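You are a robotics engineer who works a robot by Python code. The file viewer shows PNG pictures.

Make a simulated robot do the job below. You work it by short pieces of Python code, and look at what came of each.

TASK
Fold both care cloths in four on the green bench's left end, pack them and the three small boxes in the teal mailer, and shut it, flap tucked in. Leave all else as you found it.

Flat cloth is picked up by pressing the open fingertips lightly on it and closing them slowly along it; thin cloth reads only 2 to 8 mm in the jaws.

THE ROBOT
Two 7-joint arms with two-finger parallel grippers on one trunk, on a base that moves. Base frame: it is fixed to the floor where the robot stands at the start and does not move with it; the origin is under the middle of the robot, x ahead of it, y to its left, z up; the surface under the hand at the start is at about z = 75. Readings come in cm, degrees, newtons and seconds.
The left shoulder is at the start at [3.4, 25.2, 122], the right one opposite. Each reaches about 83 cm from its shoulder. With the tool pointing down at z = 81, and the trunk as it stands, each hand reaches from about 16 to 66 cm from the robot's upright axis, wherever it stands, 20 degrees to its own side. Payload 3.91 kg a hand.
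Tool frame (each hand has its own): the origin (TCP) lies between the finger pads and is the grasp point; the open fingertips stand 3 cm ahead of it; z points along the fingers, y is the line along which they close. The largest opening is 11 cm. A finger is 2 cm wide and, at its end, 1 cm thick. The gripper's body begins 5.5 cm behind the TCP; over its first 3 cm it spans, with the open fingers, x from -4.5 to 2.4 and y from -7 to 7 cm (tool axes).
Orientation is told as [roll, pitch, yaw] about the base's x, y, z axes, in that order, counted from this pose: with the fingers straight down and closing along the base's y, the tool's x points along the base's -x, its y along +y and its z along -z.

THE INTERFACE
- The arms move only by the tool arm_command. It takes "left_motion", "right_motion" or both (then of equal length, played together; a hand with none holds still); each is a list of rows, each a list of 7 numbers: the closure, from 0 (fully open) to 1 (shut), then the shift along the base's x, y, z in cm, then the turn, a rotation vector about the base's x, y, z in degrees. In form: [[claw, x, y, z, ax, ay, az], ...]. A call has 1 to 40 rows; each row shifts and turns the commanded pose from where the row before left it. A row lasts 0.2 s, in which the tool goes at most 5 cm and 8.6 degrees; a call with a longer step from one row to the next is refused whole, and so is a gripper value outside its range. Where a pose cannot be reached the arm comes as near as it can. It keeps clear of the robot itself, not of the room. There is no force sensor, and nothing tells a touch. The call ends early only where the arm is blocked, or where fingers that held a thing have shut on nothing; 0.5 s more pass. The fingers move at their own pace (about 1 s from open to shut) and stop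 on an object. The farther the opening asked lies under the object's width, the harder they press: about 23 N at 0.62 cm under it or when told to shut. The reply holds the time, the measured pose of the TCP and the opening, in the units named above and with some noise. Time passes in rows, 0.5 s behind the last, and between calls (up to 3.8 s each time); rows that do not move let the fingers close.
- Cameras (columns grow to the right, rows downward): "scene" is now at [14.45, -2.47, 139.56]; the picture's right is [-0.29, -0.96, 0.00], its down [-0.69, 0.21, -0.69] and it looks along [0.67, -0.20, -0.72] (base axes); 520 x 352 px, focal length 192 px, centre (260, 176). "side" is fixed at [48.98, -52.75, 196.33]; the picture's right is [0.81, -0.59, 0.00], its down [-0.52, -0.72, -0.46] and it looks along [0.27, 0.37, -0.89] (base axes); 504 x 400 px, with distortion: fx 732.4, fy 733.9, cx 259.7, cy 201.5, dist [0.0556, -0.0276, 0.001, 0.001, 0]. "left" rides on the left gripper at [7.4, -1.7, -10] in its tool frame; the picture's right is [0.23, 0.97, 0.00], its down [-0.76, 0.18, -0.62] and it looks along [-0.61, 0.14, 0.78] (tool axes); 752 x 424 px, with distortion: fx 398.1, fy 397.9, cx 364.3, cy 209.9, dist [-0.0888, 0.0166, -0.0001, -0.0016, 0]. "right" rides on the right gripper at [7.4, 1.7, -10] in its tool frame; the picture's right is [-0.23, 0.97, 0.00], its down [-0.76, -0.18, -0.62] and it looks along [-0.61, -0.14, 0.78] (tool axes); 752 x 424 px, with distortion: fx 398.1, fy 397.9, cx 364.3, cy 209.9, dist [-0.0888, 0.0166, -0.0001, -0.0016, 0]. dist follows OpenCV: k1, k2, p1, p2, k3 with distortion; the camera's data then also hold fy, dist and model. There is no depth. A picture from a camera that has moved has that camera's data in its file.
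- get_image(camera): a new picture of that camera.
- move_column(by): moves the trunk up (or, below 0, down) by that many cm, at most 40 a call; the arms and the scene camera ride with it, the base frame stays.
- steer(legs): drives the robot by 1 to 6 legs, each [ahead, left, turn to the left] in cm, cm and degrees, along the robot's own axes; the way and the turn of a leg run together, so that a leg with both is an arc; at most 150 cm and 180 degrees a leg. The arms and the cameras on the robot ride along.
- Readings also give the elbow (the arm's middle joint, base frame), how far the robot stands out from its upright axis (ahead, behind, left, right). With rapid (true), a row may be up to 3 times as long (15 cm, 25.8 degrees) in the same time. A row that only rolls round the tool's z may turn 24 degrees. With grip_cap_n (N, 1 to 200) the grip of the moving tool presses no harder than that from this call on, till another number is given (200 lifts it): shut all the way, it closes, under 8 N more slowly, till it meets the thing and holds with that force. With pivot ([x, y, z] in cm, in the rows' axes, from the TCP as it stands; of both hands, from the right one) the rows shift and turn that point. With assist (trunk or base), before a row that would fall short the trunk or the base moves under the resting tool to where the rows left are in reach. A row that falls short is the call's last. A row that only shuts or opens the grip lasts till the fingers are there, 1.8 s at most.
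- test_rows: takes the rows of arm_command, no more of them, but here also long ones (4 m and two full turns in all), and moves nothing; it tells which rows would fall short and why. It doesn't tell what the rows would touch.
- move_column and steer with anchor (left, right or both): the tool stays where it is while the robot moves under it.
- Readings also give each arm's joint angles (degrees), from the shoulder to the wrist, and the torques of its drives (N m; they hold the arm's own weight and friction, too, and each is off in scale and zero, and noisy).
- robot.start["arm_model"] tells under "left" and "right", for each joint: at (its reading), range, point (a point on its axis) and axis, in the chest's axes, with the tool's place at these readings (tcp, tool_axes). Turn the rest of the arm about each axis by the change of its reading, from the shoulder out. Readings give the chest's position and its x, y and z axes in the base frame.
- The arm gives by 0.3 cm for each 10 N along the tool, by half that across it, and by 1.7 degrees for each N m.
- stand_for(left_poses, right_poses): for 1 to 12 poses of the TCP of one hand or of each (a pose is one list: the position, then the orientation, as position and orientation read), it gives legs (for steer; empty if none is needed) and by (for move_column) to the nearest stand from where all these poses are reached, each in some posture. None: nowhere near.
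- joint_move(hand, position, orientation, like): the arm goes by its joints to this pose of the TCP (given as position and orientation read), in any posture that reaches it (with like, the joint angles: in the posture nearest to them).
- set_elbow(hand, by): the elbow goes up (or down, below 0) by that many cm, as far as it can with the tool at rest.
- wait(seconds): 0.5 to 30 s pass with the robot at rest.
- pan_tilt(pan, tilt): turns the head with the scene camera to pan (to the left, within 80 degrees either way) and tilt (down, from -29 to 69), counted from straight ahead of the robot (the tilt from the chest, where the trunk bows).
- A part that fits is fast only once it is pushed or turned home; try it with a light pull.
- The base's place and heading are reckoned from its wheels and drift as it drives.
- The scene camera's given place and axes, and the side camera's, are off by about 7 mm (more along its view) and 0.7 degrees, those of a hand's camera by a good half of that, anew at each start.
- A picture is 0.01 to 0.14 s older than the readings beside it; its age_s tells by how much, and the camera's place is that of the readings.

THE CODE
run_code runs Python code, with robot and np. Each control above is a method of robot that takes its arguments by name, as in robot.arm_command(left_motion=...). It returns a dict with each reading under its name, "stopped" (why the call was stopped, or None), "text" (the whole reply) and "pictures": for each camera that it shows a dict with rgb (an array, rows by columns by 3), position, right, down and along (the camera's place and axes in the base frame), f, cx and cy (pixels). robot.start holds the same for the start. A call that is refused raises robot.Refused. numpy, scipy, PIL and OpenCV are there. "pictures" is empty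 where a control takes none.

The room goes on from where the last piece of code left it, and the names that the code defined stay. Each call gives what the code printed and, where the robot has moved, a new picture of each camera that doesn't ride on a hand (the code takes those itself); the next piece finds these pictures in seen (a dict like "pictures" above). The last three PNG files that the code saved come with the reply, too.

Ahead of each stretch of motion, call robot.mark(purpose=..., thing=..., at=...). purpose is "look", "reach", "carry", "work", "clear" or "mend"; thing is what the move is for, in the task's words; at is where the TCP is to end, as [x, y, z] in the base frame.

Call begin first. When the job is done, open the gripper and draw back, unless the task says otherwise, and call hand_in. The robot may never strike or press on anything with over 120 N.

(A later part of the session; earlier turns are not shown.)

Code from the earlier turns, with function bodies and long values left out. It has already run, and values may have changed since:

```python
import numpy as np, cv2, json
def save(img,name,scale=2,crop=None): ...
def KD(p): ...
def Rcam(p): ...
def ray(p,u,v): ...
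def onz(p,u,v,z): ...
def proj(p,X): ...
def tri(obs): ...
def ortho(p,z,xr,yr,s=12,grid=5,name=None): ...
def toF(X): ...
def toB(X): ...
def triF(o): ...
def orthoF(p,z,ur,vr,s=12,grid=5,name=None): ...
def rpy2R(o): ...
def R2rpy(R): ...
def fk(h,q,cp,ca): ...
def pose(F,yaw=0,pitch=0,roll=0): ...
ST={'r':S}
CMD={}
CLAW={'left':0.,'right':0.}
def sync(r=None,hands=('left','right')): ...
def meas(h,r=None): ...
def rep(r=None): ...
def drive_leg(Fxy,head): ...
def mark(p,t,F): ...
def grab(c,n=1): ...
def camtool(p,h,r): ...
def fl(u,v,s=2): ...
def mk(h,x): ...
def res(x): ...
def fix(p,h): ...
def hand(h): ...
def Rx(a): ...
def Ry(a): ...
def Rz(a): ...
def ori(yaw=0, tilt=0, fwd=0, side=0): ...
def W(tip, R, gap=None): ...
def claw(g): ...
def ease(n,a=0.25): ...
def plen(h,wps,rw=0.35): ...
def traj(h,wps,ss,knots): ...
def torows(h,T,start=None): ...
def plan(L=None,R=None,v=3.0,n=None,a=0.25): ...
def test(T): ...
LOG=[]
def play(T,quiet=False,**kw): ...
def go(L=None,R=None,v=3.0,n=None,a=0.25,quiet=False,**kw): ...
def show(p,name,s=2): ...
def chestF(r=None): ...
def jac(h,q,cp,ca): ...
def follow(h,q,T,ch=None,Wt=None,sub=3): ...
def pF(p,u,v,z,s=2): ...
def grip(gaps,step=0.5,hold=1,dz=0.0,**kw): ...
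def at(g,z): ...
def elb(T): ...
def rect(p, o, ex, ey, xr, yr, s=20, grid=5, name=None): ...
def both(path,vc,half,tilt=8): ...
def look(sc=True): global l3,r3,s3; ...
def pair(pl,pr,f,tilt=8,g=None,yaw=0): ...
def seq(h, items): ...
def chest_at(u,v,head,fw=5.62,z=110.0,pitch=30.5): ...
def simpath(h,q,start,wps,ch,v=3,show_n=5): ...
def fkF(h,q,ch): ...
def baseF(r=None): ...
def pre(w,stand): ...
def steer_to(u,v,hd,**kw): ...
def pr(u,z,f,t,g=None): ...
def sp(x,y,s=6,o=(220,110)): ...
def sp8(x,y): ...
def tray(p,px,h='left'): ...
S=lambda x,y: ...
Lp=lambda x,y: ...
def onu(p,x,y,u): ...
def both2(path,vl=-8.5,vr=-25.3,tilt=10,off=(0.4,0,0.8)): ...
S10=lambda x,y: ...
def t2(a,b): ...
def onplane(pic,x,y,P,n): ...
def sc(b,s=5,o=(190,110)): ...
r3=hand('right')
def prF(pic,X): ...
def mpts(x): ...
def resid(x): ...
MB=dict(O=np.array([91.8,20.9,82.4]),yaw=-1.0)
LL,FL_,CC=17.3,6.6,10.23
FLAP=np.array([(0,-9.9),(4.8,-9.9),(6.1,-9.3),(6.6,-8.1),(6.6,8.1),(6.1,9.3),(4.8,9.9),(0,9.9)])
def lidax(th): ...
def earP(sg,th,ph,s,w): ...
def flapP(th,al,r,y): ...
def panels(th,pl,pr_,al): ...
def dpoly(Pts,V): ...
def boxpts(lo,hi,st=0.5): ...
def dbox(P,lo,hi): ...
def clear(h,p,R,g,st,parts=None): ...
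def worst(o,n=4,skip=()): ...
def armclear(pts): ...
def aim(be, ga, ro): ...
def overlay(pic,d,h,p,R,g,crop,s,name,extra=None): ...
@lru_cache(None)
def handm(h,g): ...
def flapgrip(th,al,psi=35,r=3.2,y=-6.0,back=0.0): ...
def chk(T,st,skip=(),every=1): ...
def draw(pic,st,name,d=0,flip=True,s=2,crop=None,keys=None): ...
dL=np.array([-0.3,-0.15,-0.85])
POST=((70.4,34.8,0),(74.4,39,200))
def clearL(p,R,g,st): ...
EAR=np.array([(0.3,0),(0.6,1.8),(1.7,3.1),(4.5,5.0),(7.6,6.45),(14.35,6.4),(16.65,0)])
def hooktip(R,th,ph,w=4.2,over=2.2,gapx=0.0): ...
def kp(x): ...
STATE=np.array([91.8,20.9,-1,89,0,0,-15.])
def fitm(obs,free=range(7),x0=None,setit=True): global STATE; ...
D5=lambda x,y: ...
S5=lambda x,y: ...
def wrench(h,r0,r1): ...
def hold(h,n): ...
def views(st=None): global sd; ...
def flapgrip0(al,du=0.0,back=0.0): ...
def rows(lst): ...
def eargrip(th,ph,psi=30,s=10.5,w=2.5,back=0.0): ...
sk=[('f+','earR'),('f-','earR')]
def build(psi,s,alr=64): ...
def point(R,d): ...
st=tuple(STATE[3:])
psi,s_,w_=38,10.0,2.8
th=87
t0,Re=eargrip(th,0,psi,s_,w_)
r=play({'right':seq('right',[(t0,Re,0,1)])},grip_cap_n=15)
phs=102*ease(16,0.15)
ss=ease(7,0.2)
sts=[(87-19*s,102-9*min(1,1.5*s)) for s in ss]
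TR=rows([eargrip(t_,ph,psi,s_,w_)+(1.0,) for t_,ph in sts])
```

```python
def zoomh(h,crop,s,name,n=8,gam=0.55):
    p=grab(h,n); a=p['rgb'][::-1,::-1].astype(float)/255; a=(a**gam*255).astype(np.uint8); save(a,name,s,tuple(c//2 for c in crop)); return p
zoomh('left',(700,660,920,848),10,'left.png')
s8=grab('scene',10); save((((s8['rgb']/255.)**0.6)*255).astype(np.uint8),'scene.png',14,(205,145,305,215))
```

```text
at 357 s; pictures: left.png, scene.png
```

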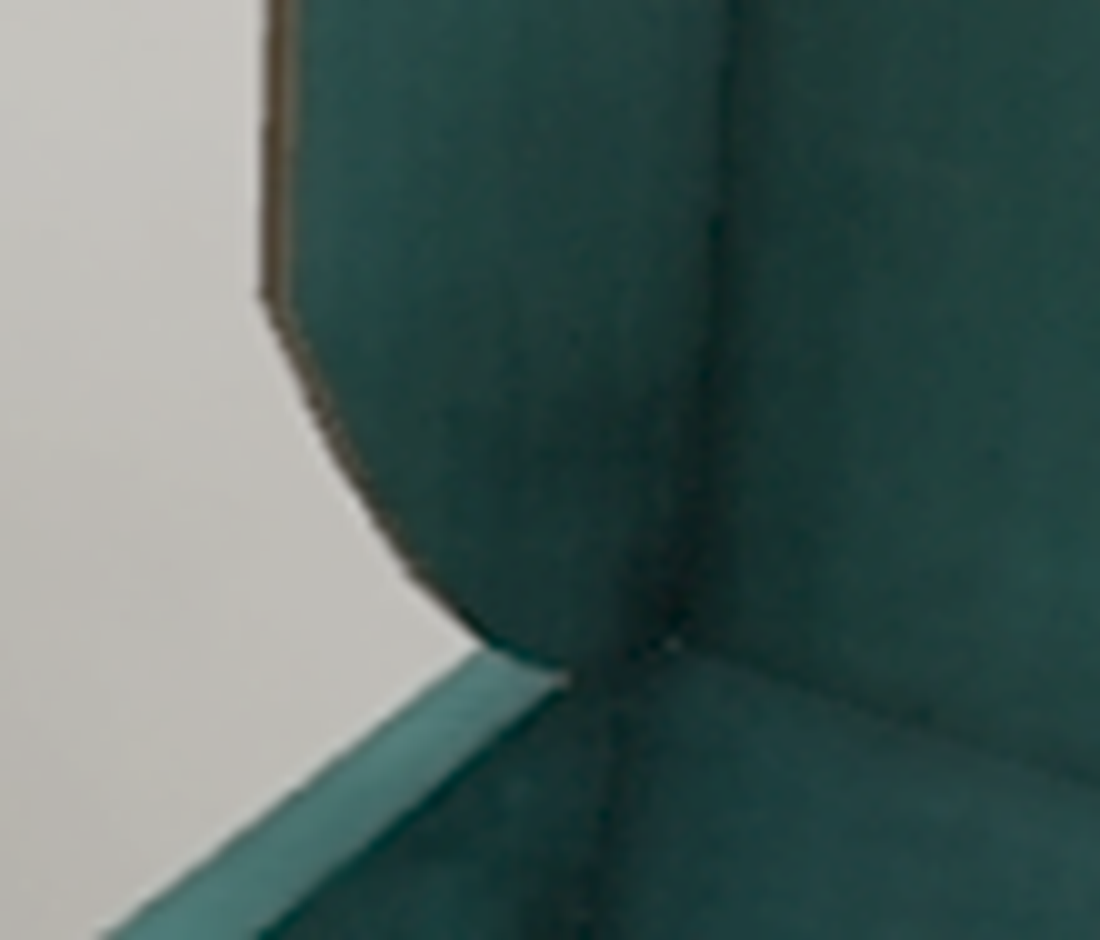

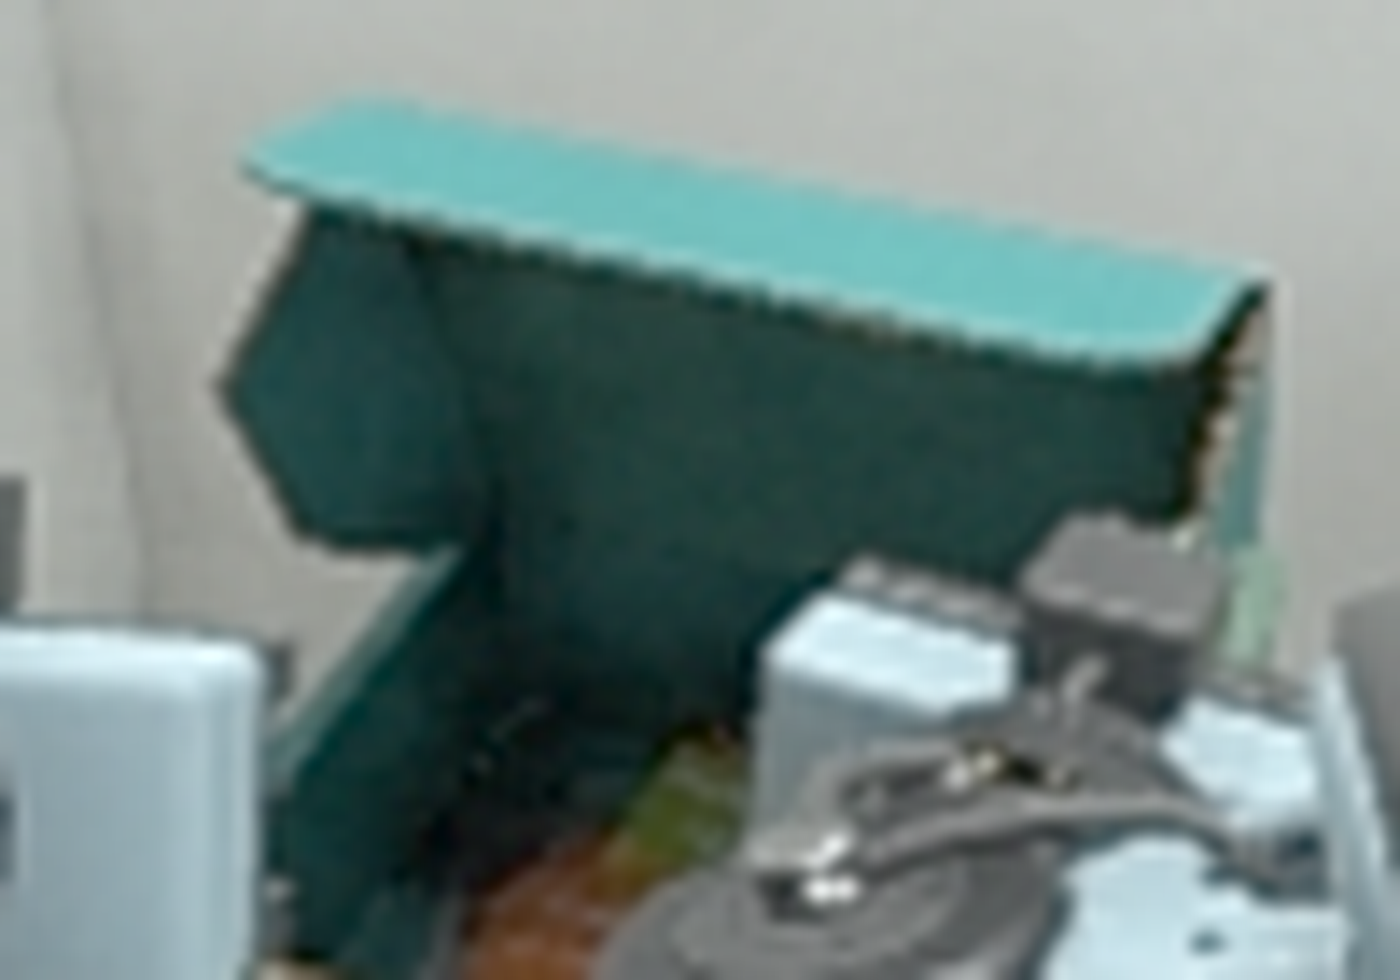

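```python
sts=[(66,93),(64,93),(62,93)]
TR=rows([eargrip(t_,ph,psi,s_,w_)+(1.0,) for t_,ph in sts])
mark('work','teal mailer lid',eargrip(62,93,psi,s_,w_)[0]); play({'right':TR}); wrench('right',LOG[-3],LOG[-1])
views((62,82,93,54)); zoomh('left',(700,660,920,848),8,'right.png')
```

```text
l tcp [69.61 27.35 96.22] tip [71.99 27.96 94.51] err [-0.01 -0.05 -0.  ] [ 0.1 -0.2  0.2] gap 0.0 elb [35. 42. 91.] q [ 83  21 -52 119  18 -91  48]
r tcp [83.94 11.07 90.74] tip [86.89 10.94 90.2 ] err [0.11 0.07 0.3 ] [0.  0.4 0.4] gap 0.27 elb [ 73. -16. 104.] q [ 113   20 -107  100    7 -109  114]
t 357.9 base [22.49 -5.45] 28.6 chest [ 27.55  -2.63 110.04] pitch 30.4 out [65.0, 30.0, 42.0, 41.0]
NOTE ["right joints allow a turn about the tool's z of: [120.0, -320.0]"]
right dtau [-7.   -0.97 -3.31  1.49  1.14 -0.02  0.06] hand pushes with [ -6.61  -2.22 -11.7    0.22  -0.86  -0.18]
at 358 s; pictures: scene, side, left.png, side.png, right.png
```

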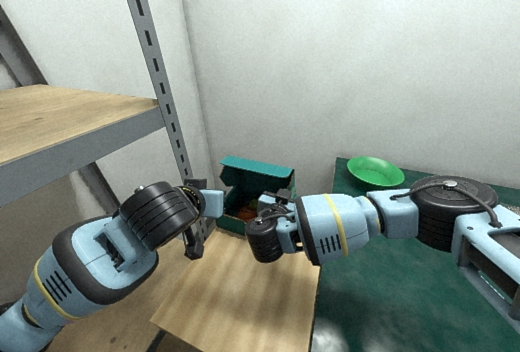

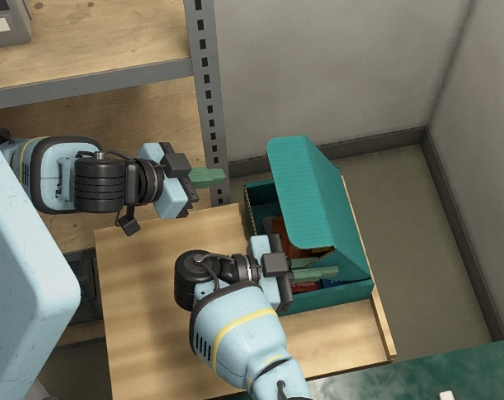

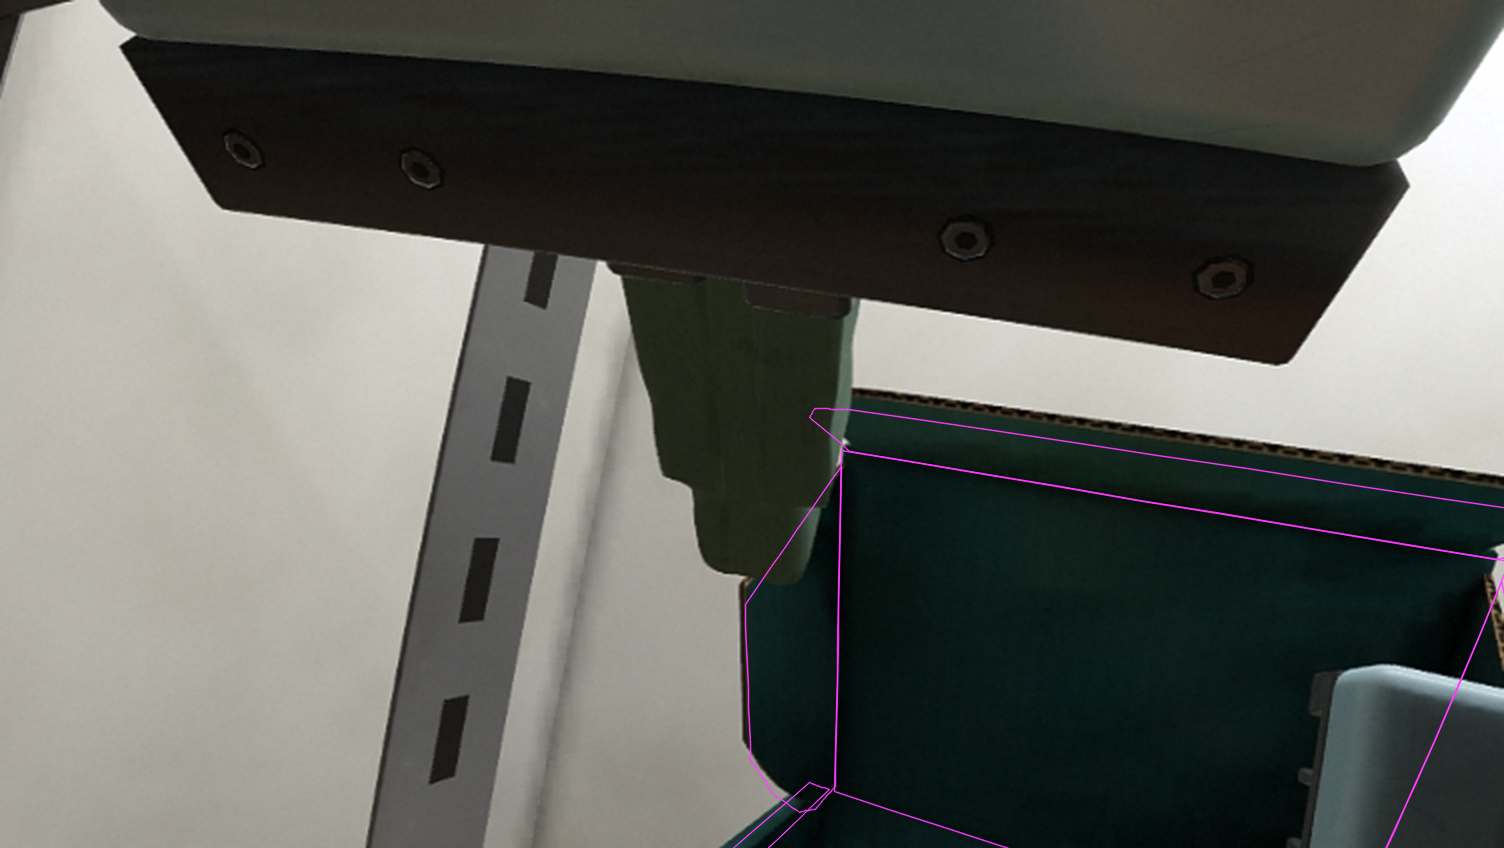

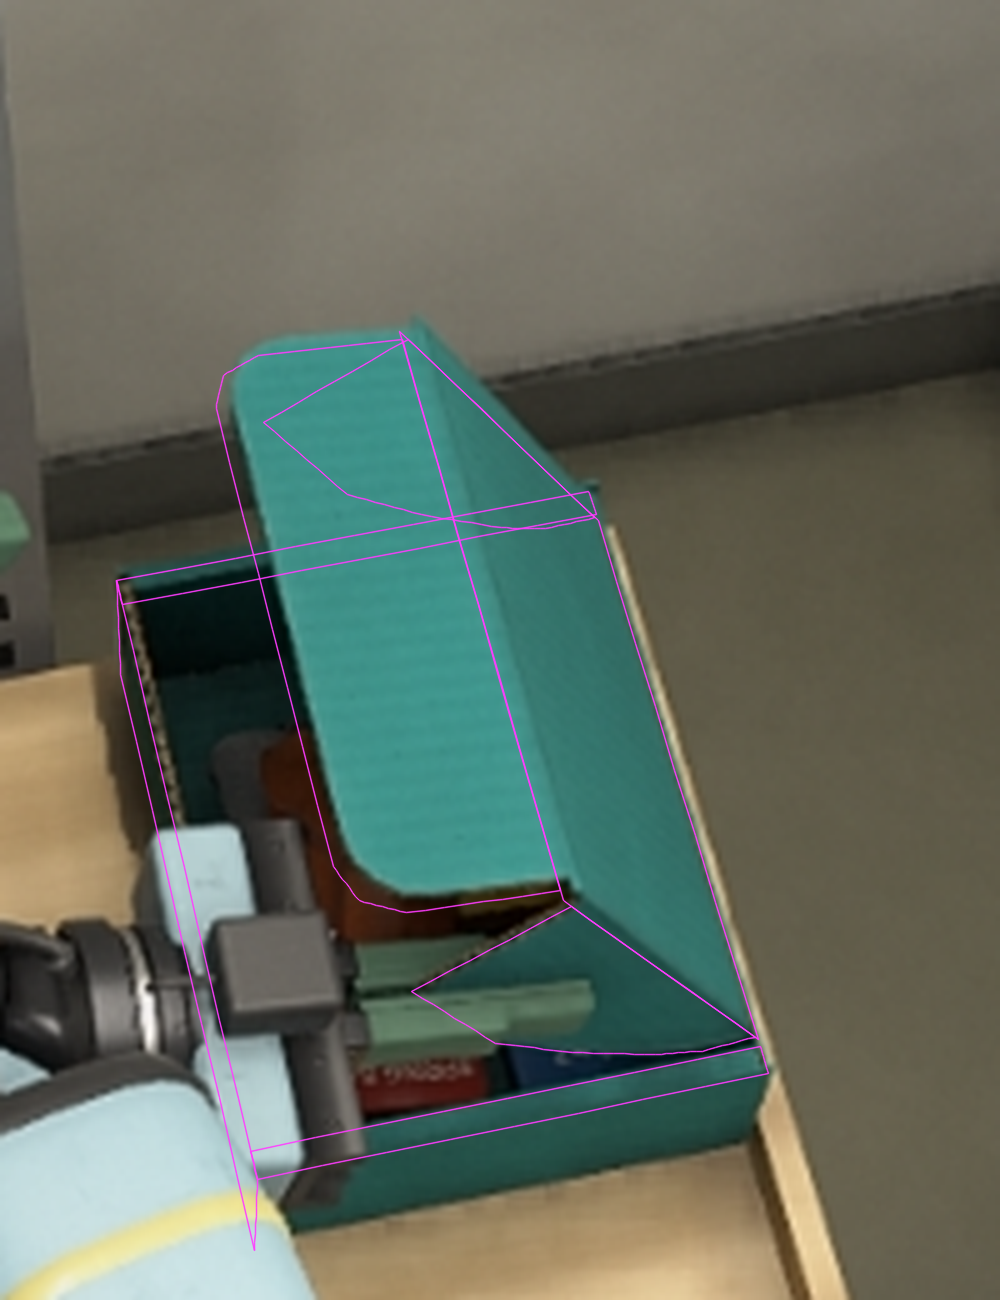

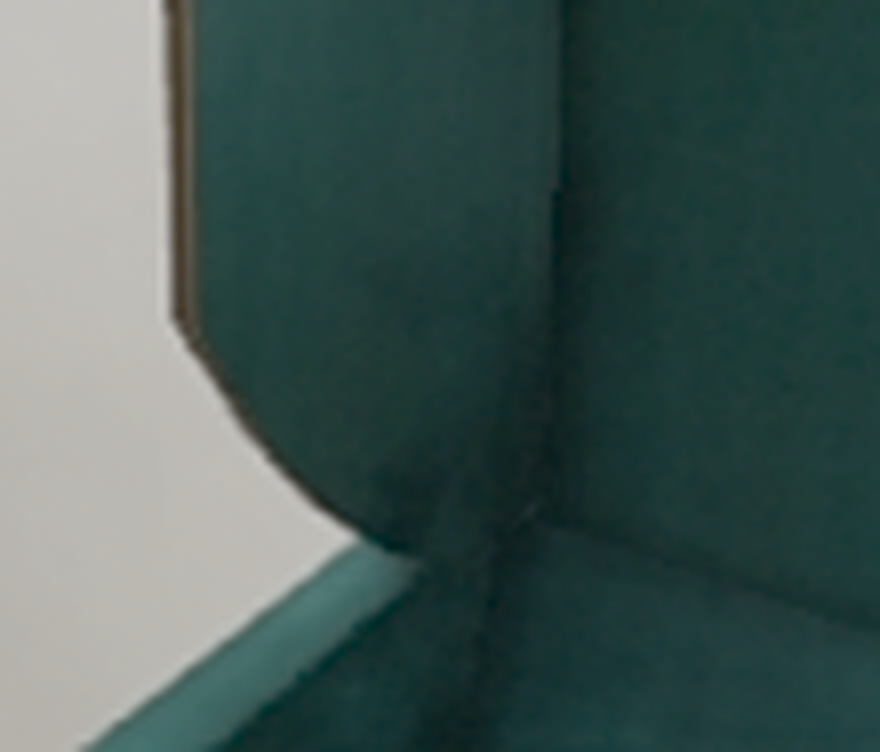

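```python
def edgetip(R,th,ph,s=11.5,over=1.8,gapx=0.0):
    C=earP(1,th,ph,s,6.42); e,b,nn=lidax(th); d=R[:,2]; n=np.cross(d,e); n/=np.linalg.norm(n)
    t=-np.sin(np.radians(ph))*b+np.cos(np.radians(ph))*nn
    if n@t>0: n=-n
    return C+n*(abs(n@R[:,0])*0.95+abs(n@R[:,1])*0.95+0.1+gapx)+over*d+dL, -(n@t)
def hh(pl,Rl,gl,pr_,Rr,gr):
    from scipy.spatial import cKDTree
    A=np.concatenate(list(handm('left',gl).values()))@Rl.T+pl-dL; B=np.concatenate(list(handm('right',gr).values()))@Rr.T+pr_
    return cKDTree(A).query(B)[0].min().round(1)
skL=[('f+','earL'),('f-','earL')]
for be,ga,ro in ((31,34,0),(31,28,0),(20,30,0),(20,36,0),(25,30,45),(25,26,70)):
    R=aim(be,ga,ro); out=[]
    for th_,ph,gx in ((69,80,0.8),(69,95,0),(58,95,0)):
        t,eff=edgetip(R,th_,ph,gapx=gx); tr,Rr=eargrip(th_,93,psi,s_,w_)
        out.append((t.round(1),worst(clearL(t-3*R[:,2],R,0.1,(th_,ph,93,54)),1,skL)[0],hh(t-3*R[:,2],R,0.1,tr-3*Rr[:,2],Rr,0.3)))
    print(be,ga,ro,'eff',round(eff,2),'wr',(t-22*R[:,2]).round(0),out)
```

```text
31 34 0 eff 0.63 wr [67. 22. 98.] [(array([83.7, 34.5, 88.6]), (('body', 'post'), 0.1), np.float64(6.2)), (array([84.1, 32.3, 88.7]), (('body', 'flap'), 1.9), np.float64(4.2)), (array([82.6, 32.1, 86.4]), (('body', 'flap'), 0.6), np.float64(4.0))]
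31 28 0 eff 0.73 wr [66. 23. 98.] [(array([84. , 34.5, 88.6]), (('body', 'post'), 0.0), np.float64(7.3)), (array([84.3, 32.2, 88.8]), (('body', 'post'), 1.6), np.float64(5.0)), (array([82.8, 32.1, 86.4]), (('body', 'flap'), 0.8), np.float64(5.0))]
20 30 0 eff 0.79 wr [65. 22. 94.] [(array([84.1, 34.6, 89. ]), (('body', 'post'), 0.0), np.float64(6.8)), (array([84.5, 32.3, 89.1]), (('body', 'post'), 1.8), np.float64(4.5)), (array([83. , 32.3, 86.8]), (('body', 'post'), 1.4), np.float64(4.5))]
20 36 0 eff 0.7 wr [66. 20. 94.] [(array([83.8, 34.6, 88.9]), (('body', 'post'), 0.3), np.float64(5.7)), (array([84.3, 32.4, 89.1]), (('body', 'post'), 2.5), np.float64(3.5)), (array([82.8, 32.4, 86.7]), (('body', 'flap'), 2.1), np.float64(3.8))]
25 30 45 eff 0.75 wr [66. 22. 96.] [(array([83.9, 34.7, 88.8]), (('body', 'post'), 0.0), np.float64(2.0)), (array([84.3, 32.4, 88.9]), (('body', 'flap'), 1.8), np.float64(0.1)), (array([82.9, 32.2, 86.6]), (('body', 'flap'), 0.6), np.float64(0.1))]
25 26 70 eff 0.81 wr [65. 24. 96.] [(array([84.1, 34.7, 88.8]), (('body', 'post'), 0.0), np.float64(2.4)), (array([84.4, 32.4, 89. ]), (('body', 'post'), 1.7), np.float64(0.2)), (array([82.9, 32.3, 86.7]), (('body', 'flap'), 1.1), np.float64(0.2))]
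at 358 s; pictures: none, as the robot has not moved
```

```python
res_=[]
for th_ in (70,75):
  for be in (30,40,50):
    for ga in (14,22,30):
      for w in (5.0,5.9):
        R=aim(be,ga,0); m=[]; wd=[]
        for t_,ph,gx in ((th_,79,0.6),(th_,94,0),(60,92,0)):
            t=hooktip(R,t_,ph,w=w,over=1.7,gapx=gx); tr,Rr=eargrip(t_,93,psi,s_,w_)
            m.append(worst(clearL(t-3*R[:,2],R,0.1,(t_,ph,93,54)),1,skL)[0]); wd.append(np.linalg.norm(t-22*R[:,2]-(tr-22*Rr[:,2])))
        res_.append((min(x[1] for x in m),th_,be,ga,w,m,np.round(min(wd),1),(t-22*R[:,2]).round(0)))
for x in sorted(res_,key=lambda x:-x[0])[:12]: print(x)
```

```text
(0.0, 70, 30, 14, 5.0, [(('body', 'post'), 0.0), (('body', 'post'), 0.0), (('body', 'post'), 0.0)], np.float64(16.9), array([ 65.,  28., 102.]))
(0.0, 70, 30, 14, 5.9, [(('body', 'post'), 0.0), (('body', 'post'), 0.0), (('body', 'post'), 0.0)], np.float64(16.6), array([ 64.,  28., 101.]))
(0.0, 70, 30, 22, 5.9, [(('body', 'post'), 0.0), (('body', 'post'), 0.7), (('body', 'post'), 0.0)], np.float64(14.5), array([ 65.,  25., 102.]))
(0.0, 70, 40, 14, 5.0, [(('body', 'post'), 0.0), (('body', 'post'), 0.0), (('body', 'flap'), -0.0)], np.float64(18.7), array([ 67.,  28., 105.]))
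(0.0, 70, 40, 14, 5.9, [(('body', 'post'), 0.0), (('body', 'post'), 0.0), (('body', 'post'), 0.0)], np.float64(18.3), array([ 66.,  28., 104.]))
(0.0, 70, 40, 22, 5.0, [(('body', 'post'), 0.0), (('body', 'flap'), 0.0), (('body', 'flap'), -0.0)], np.float64(17.1), array([ 67.,  26., 105.]))
(0.0, 70, 50, 22, 5.9, [(('body', 'post'), 0.0), (('body', 'flap'), 0.0), (('body', 'flap'), -0.0)], np.float64(19.2), array([ 69.,  27., 107.]))
(0.0, 75, 30, 14, 5.0, [(('body', 'post'), 0.0), (('body', 'post'), 0.1), (('body', 'post'), 0.0)], np.float64(16.4), array([ 65.,  28., 102.]))
(0.0, 75, 30, 14, 5.9, [(('body', 'post'), 0.0), (('body', 'post'), 0.0), (('body', 'post'), 0.0)], np.float64(16.3), array([ 64.,  28., 101.]))
(0.0, 75, 30, 22, 5.9, [(('body', 'post'), 0.0), (('body', 'post'), 1.1), (('body', 'post'), 0.0)], np.float64(14.1), array([ 65.,  25., 102.]))
(0.0, 75, 40, 14, 5.0, [(('body', 'post'), 0.0), (('body', 'post'), 0.2), (('body', 'flap'), -0.0)], np.float64(18.0), array([ 67.,  28., 105.]))
(0.0, 75, 40, 14, 5.9, [(('body', 'post'), 0.0), (('body', 'post'), 0.0), (('body', 'post'), 0.0)], np.float64(17.7), array([ 66.,  28., 104.]))
at 358 s; pictures: none, as the robot has not moved
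```

```python
O0=MB['O'].copy(); print(O0,MB['yaw'])
def setO(dv): MB['O']=O0+dv*Rz(MB['yaw'])[:,1]
setO(-4.5)
for be,ga in ((20,14),(20,20),(26,18),(26,24),(14,20)):
    R=aim(be,ga,0); out=[]; wd=[]
    for th_,ph,gx,ov in ((70,79,0.8,-1),(70,79,0.8,1.8),(70,94,0,1.8),(58,94,0,1.8)):
        t,eff=edgetip(R,th_,ph,s=11.5,gapx=gx,over=ov); tr,Rr=eargrip(th_,93,psi,s_,w_)
        out.append((worst(clearL(t-3*R[:,2],R,0.1,(th_,ph,93,54)),1,skL)[0],float(hh(t-3*R[:,2],R,0.1,tr-3*Rr[:,2],Rr,0.3)))); wd.append(np.linalg.norm(t-22*R[:,2]-(tr-22*Rr[:,2])))
    print(be,ga,'eff',round(eff,2),'tip',t.round(1),'wr',(t-22*R[:,2]).round(0),np.round(wd,1),out)
setO(0)
```

```text
[94.02 20.88 82.4 ] -0.4306076392549741
20 14 eff 0.95 tip [83.5 27.7 87.1] wr [63. 23. 95.] [17.6 17.8 15.3 15.5] [((('body', 'post'), 1.9), 9.4), ((('body', 'post'), 1.8), 9.5), ((('body', 'flap'), 3.5), 7.1), ((('body', 'flap'), 2.2), 7.2)]
20 20 eff 0.9 tip [83.3 27.8 87. ] wr [64. 21. 94.] [15.3 15.8 13.4 13.6] [((('body', 'post'), 3.0), 8.1), ((('body', 'post'), 2.6), 8.4), ((('body', 'flap'), 3.5), 6.0), ((('body', 'flap'), 2.3), 6.1)]
26 18 eff 0.9 tip [83.2 27.7 86.8] wr [64. 22. 96.] [16.3 16.6 14.2 14.9] [((('body', 'post'), 2.4), 8.7), ((('body', 'post'), 2.3), 8.9), ((('body', 'flap'), 2.8), 6.5), ((('body', 'flap'), 1.5), 6.5)]
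26 24 eff 0.82 tip [83.  27.8 86.7] wr [65. 20. 96.] [14.2 14.8 12.4 13.2] [((('body', 'post'), 3.5), 7.3), ((('body', 'post'), 3.0), 7.9), ((('body', 'flap'), 2.7), 5.5), ((('body', 'flap'), 1.5), 5.6)]
14 20 eff 0.92 tip [83.4 27.8 87.2] wr [63. 21. 92.] [15.4 15.9 13.5 13.2] [((('body', 'post'), 3.2), 8.1), ((('body', 'post'), 2.6), 8.5), ((('cam', 'front'), 3.9), 6.1), ((('body', 'flap'), 3.0), 6.0)]
at 358 s; pictures: none, as the robot has not moved
```

```python
rep(); views((64.5,79,93,54)); print(sk, skL); print(EAR,FLAP,CC,LL,POST)
```

```text
l tcp [69.61 27.35 96.22] tip [71.99 27.96 94.51] err [-0.01 -0.05 -0.  ] [ 0.1 -0.2  0.2] gap 0.0 elb [35. 42. 91.] q [ 83  21 -52 119  18 -91  48]
r tcp [83.94 11.07 90.74] tip [86.89 10.94 90.2 ] err [0.11 0.07 0.3 ] [0.  0.4 0.4] gap 0.27 elb [ 73. -16. 104.] q [ 113   20 -107  100    7 -109  114]
t 357.9 base [22.49 -5.45] 28.6 chest [ 27.55  -2.63 110.04] pitch 30.4 out [65.0, 30.0, 42.0, 41.0]
[('f+', 'earR'), ('f-', 'earR')] [('f+', 'earL'), ('f-', 'earL')]
@lru_cache(None)
[[ 0.3   0.  ]
 [ 0.6   1.8 ]
 [ 1.7   3.1 ]
 [ 4.5   5.  ]
 [ 7.6   6.45]
 [14.35  6.4 ]
 [16.65  0.  ]] [[ 0.  -9.9]
 [ 4.8 -9.9]
 [ 6.1 -9.3]
 [ 6.6 -8.1]
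 [ 6.6  8.1]
 [ 6.1  9.3]
 [ 4.8  9.9]
 [ 0.   9.9]] 10.23 17.3 ((70.4, 34.8, 0), (74.4, 39, 200))
at 358 s; pictures: right.png, left.png, side.png
```

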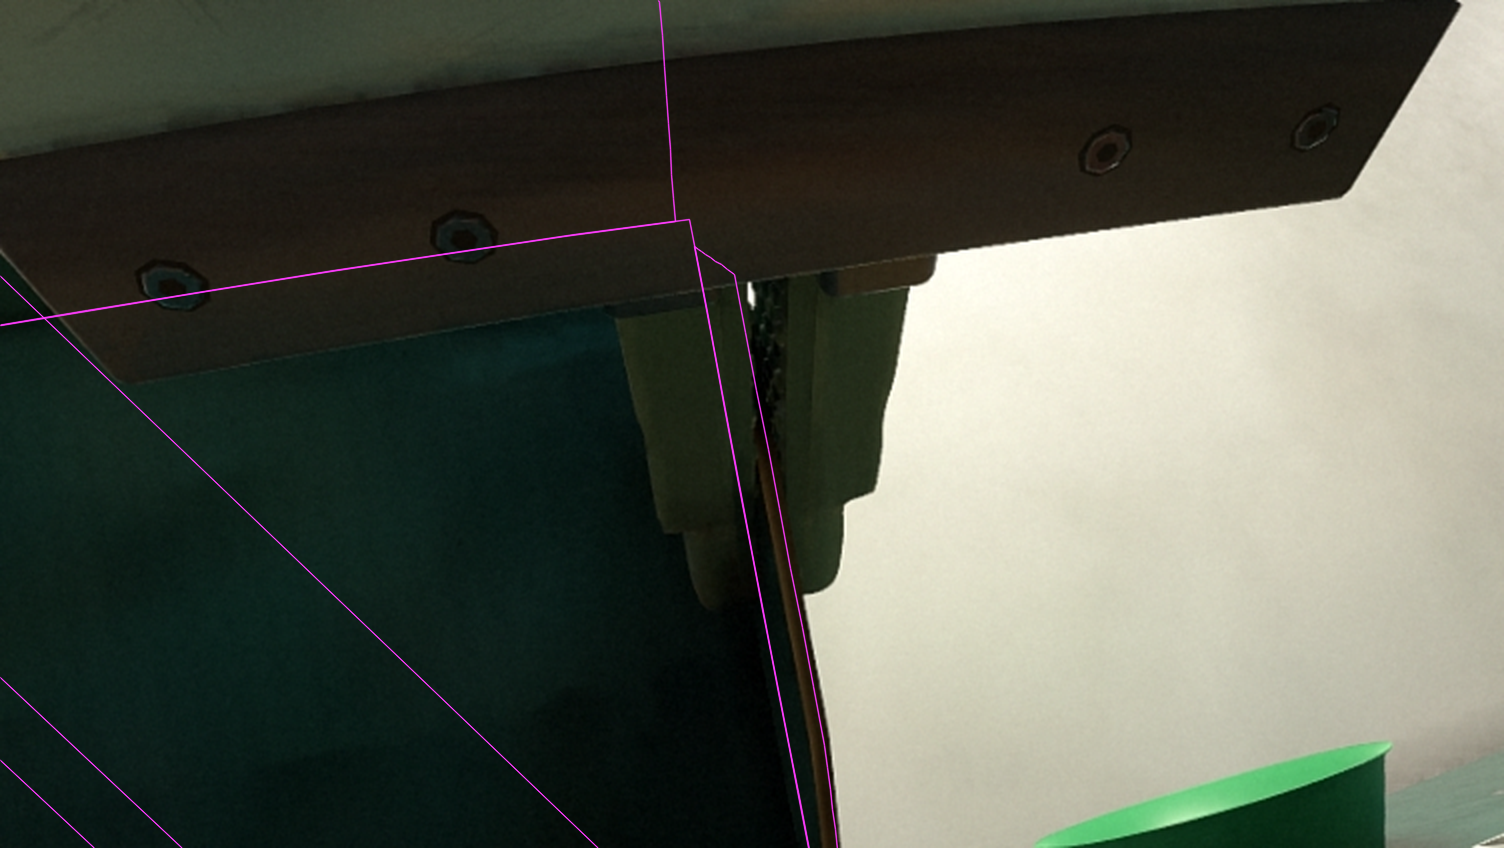

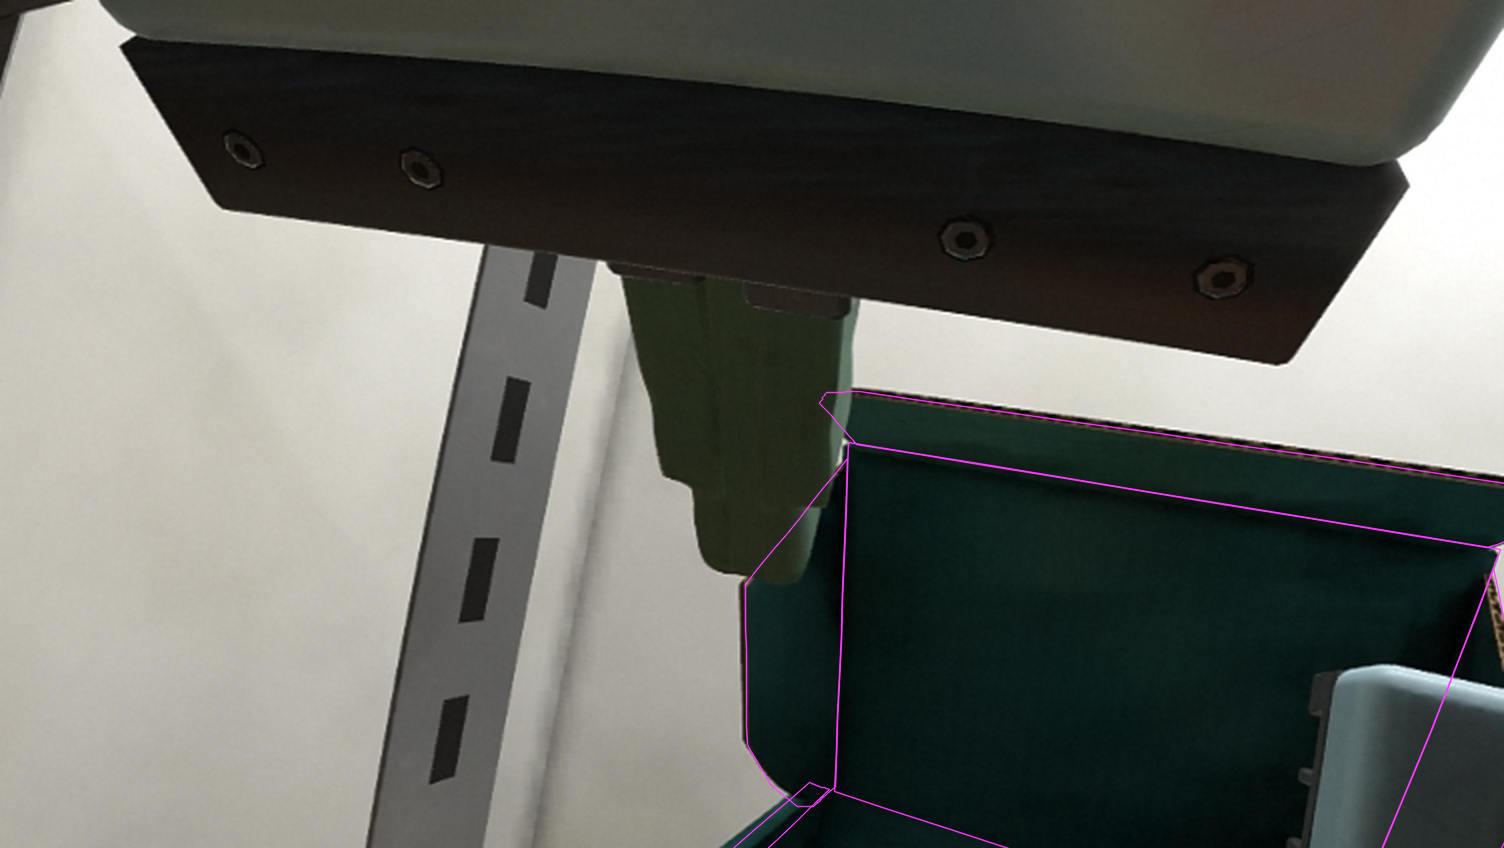

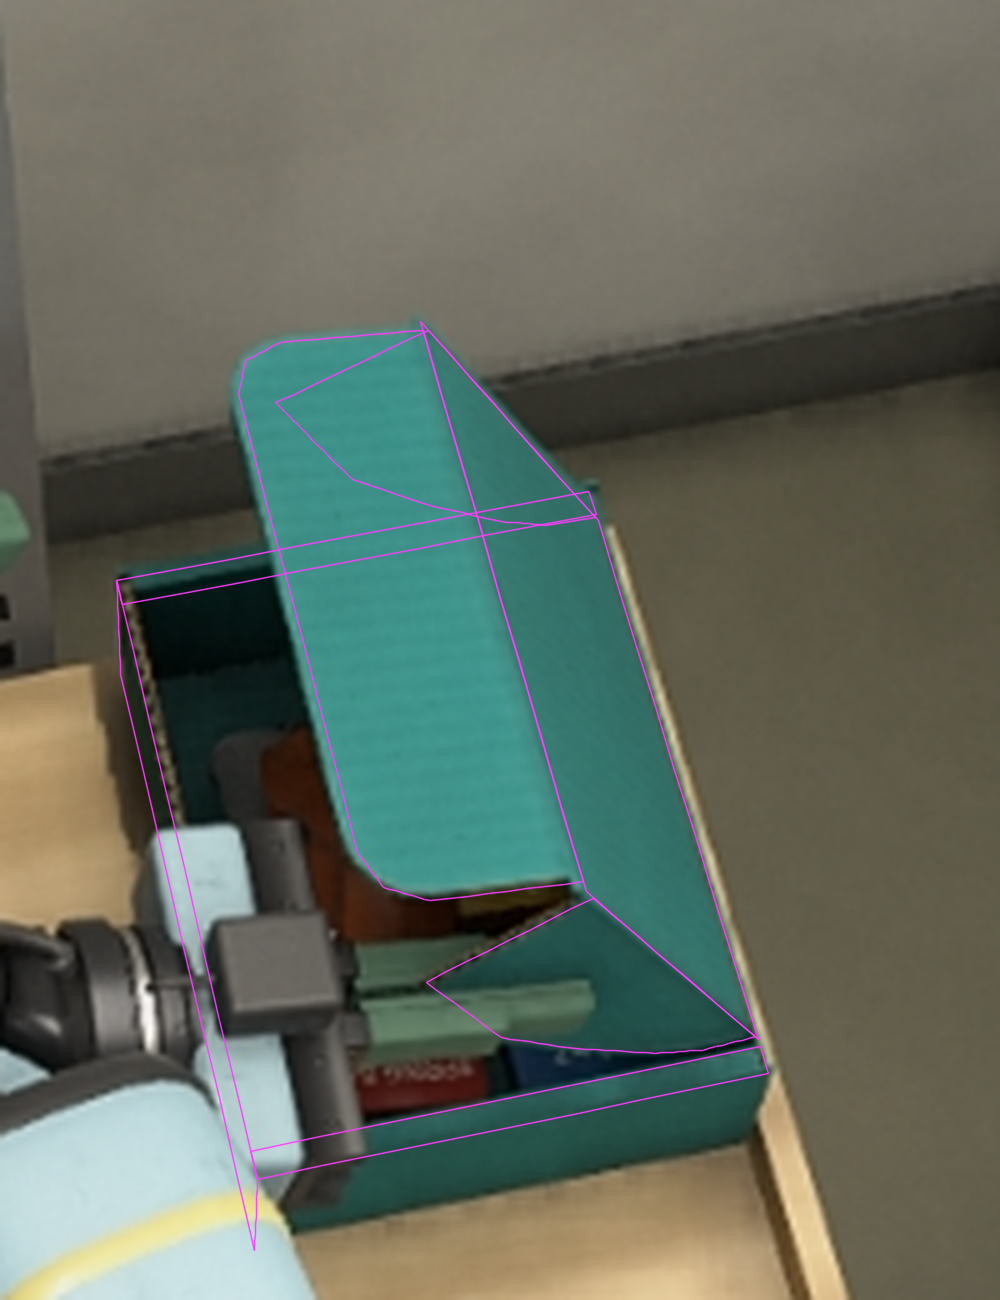

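```python
def EG(th,dv): 
    setO(dv); t,R=eargrip(th,93,38,10,2.8); return (t,R,CLAW['right'])
print(CLAW, EG(62,0)[0], CMD['right'][0]+3*CMD['right'][1][:,2])
DV=-4.5
L1=[EG(62+8*s,0) for s in (0.3,0.7,1.0)]+[EG(70,DV*s) for s in ease(7)]
L2=[EG(70,DV)]*4+[EG(70-12*s,DV) for s in ease(6)]
T={'right':rows(L1+L2)}
test(T)
o=follow('right',ST['r']['right_joint angles'],T['right'])
for i in (2,9,15,17,19): print(i,o[i][0].round(0),o[i][1][3].round(0),o[i][1][5].round(0),round(o[i][2],2))
setO(DV)
for be,ga in((20,17),(20,20),(25,20),(15,18)):
    R=aim(be,ga,0); print(be,ga)
    for th,ph,gx,ov in((70,79,.8,-1),(70,79,.8,1.8),(70,94,0,1.8),(58,94,0,1.8)):
        t,eff=edgetip(R,th,ph,11.5,ov,gx); p=t-3*R[:,2]; tr,Rr,_=EG(th,DV)
        print('  ',th,ph,t.round(1),round(eff,2),worst(clearL(p,R,0.1,(th,ph,93,54)),3,skL),'hh',hh(p,R,0.1,tr-3*Rr[:,2],Rr,0.3))
setO(0)
```

```text
{'left': 1.0, 'right': 1.0} [86.78 10.85 89.92] [86.78 10.85 89.92]
test 20 rows: every row is in reach
2 [ 114.   22. -102.  101.   15. -106.  111.] [ 74. -17. 105.] [67. 12. 98.] 0.0
9 [ 115.   30. -103.  109.   14. -107.  112.] [ 74. -22. 105.] [67.  7. 98.] 0.0
15 [ 114.   29. -105.  109.   10. -109.  113.] [ 74. -21. 105.] [66.  7. 96.] 0.0
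17 [ 113.   27. -109.  109.    4. -112.  116.] [ 74. -20. 104.] [65.  7. 94.] 0.0
19 [ 112.   26. -111.  108.    1. -113.  117.] [ 74. -20. 103.] [64.  7. 92.] 0.0
20 17
   70 79 [82.4 29.3 90.3] 0.85 [(('body', 'post'), 2.5), (('body', 'flap'), 5.2), (('f+', 'post'), 6.1)] hh 8.8
   70 79 [84.9 30.1 89.3] 0.85 [(('body', 'post'), 2.2), (('body', 'flap'), 4.0), (('body', 'earL'), 4.8)] hh 9.0
   70 94 [85.  27.7 89.4] 0.96 [(('body', 'flap'), 3.5), (('f-', 'lid'), 4.5), (('body', 'post'), 4.6)] hh 6.5
   58 94 [83.4 27.7 87. ] 0.93 [(('body', 'flap'), 2.2), (('body', 'post'), 4.1), (('f+', 'wallL'), 4.4)] hh 6.6
20 20
   70 79 [82.3 29.2 90.3] 0.81 [(('body', 'post'), 3.0), (('body', 'flap'), 5.1), (('f+', 'post'), 6.4)] hh 8.1
   70 79 [84.7 30.1 89.3] 0.81 [(('body', 'post'), 2.6), (('body', 'flap'), 3.9), (('body', 'earL'), 4.8)] hh 8.4
   70 94 [84.9 27.7 89.4] 0.93 [(('body', 'flap'), 3.5), (('f-', 'lid'), 4.5), (('body', 'earL'), 4.8)] hh 6.0
   58 94 [83.3 27.8 87. ] 0.9 [(('body', 'flap'), 2.3), (('f+', 'wallL'), 4.3), (('f-', 'wallL'), 4.3)] hh 6.1
25 20
   70 79 [82.3 29.3 90.3] 0.8 [(('body', 'post'), 2.8), (('body', 'flap'), 4.3), (('f+', 'post'), 6.4)] hh 8.2
   70 79 [84.6 30.1 89.1] 0.8 [(('body', 'post'), 2.6), (('body', 'flap'), 3.3), (('body', 'earL'), 4.6)] hh 8.5
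   70 94 [84.9 27.7 89.2] 0.93 [(('body', 'flap'), 2.9), (('f-', 'lid'), 4.6), (('body', 'earL'), 4.6)] hh 6.1
   58 94 [83.2 27.8 86.8] 0.88 [(('body', 'flap'), 1.6), (('f+', 'wallL'), 4.2), (('f-', 'wallL'), 4.2)] hh 6.2
15 18
   70 79 [82.3 29.3 90.2] 0.84 [(('body', 'post'), 2.8), (('body', 'flap'), 5.9), (('f+', 'post'), 6.2)] hh 8.5
   70 79 [84.9 30.1 89.5] 0.84 [(('body', 'post'), 2.3), (('cam', 'front'), 4.3), (('body', 'flap'), 4.5)] hh 8.8
   70 94 [85.1 27.7 89.6] 0.95 [(('body', 'flap'), 4.1), (('cam', 'front'), 4.2), (('f-', 'lid'), 4.5)] hh 6.4
   58 94 [83.4 27.8 87.2] 0.93 [(('body', 'flap'), 2.8), (('body', 'post'), 4.3), (('f+', 'wallL'), 4.5)] hh 6.4
at 358 s; pictures: scene, side
```

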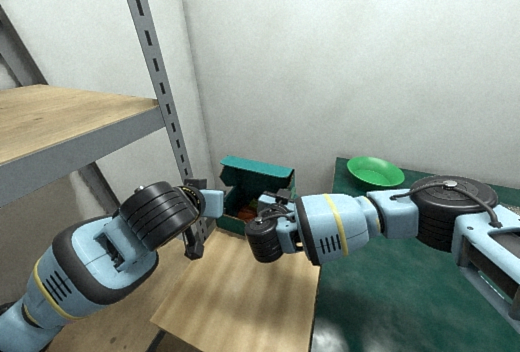

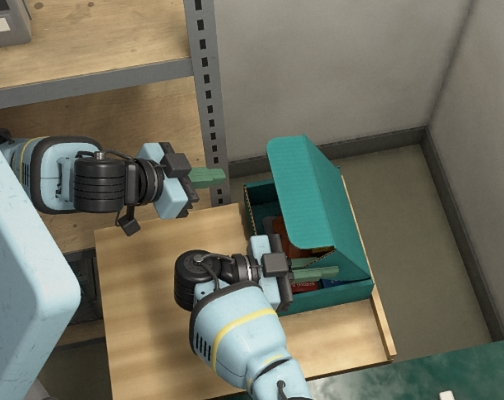

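```python
r0=ST['r']
mark('mend','teal mailer',L1[-1][0])
play({'right':rows(L1)},grip_cap_n=15)
wrench('right',r0,ST['r'])
setO(DV); views((70,79,93,54))
```

```text
l tcp [69.57 27.38 96.22] tip [71.96 27.98 94.51] err [-0.04 -0.02 -0.  ] [ 0.  -0.2  0.1] gap 0.0 elb [35. 42. 91.] q [ 83  21 -51 119  18 -91  48]
r tcp [84.92  6.73 91.83] tip [87.78  6.61 90.93] err [-0.09  0.24  0.06] [ 0.3 -0.6  0.4] gap 0.25 elb [ 74. -22. 105.] q [ 115   30 -103  109   13 -107  112]
t 360.2 base [22.48 -5.46] 28.6 chest [ 27.52  -2.59 109.94] pitch 30.5 out [64.0, 31.0, 42.0, 46.0]
NOTE ["right joints allow a turn about the tool's z of: [130.0, -320.0]"]
right dtau [ 2.23  2.84  1.41 -1.72 -0.25 -0.53 -0.1 ] hand pushes with [ 5.36 -2.74  4.46  0.07  0.73  0.04]
at 360 s; pictures: scene, side, right.png, left.png, side.png
```

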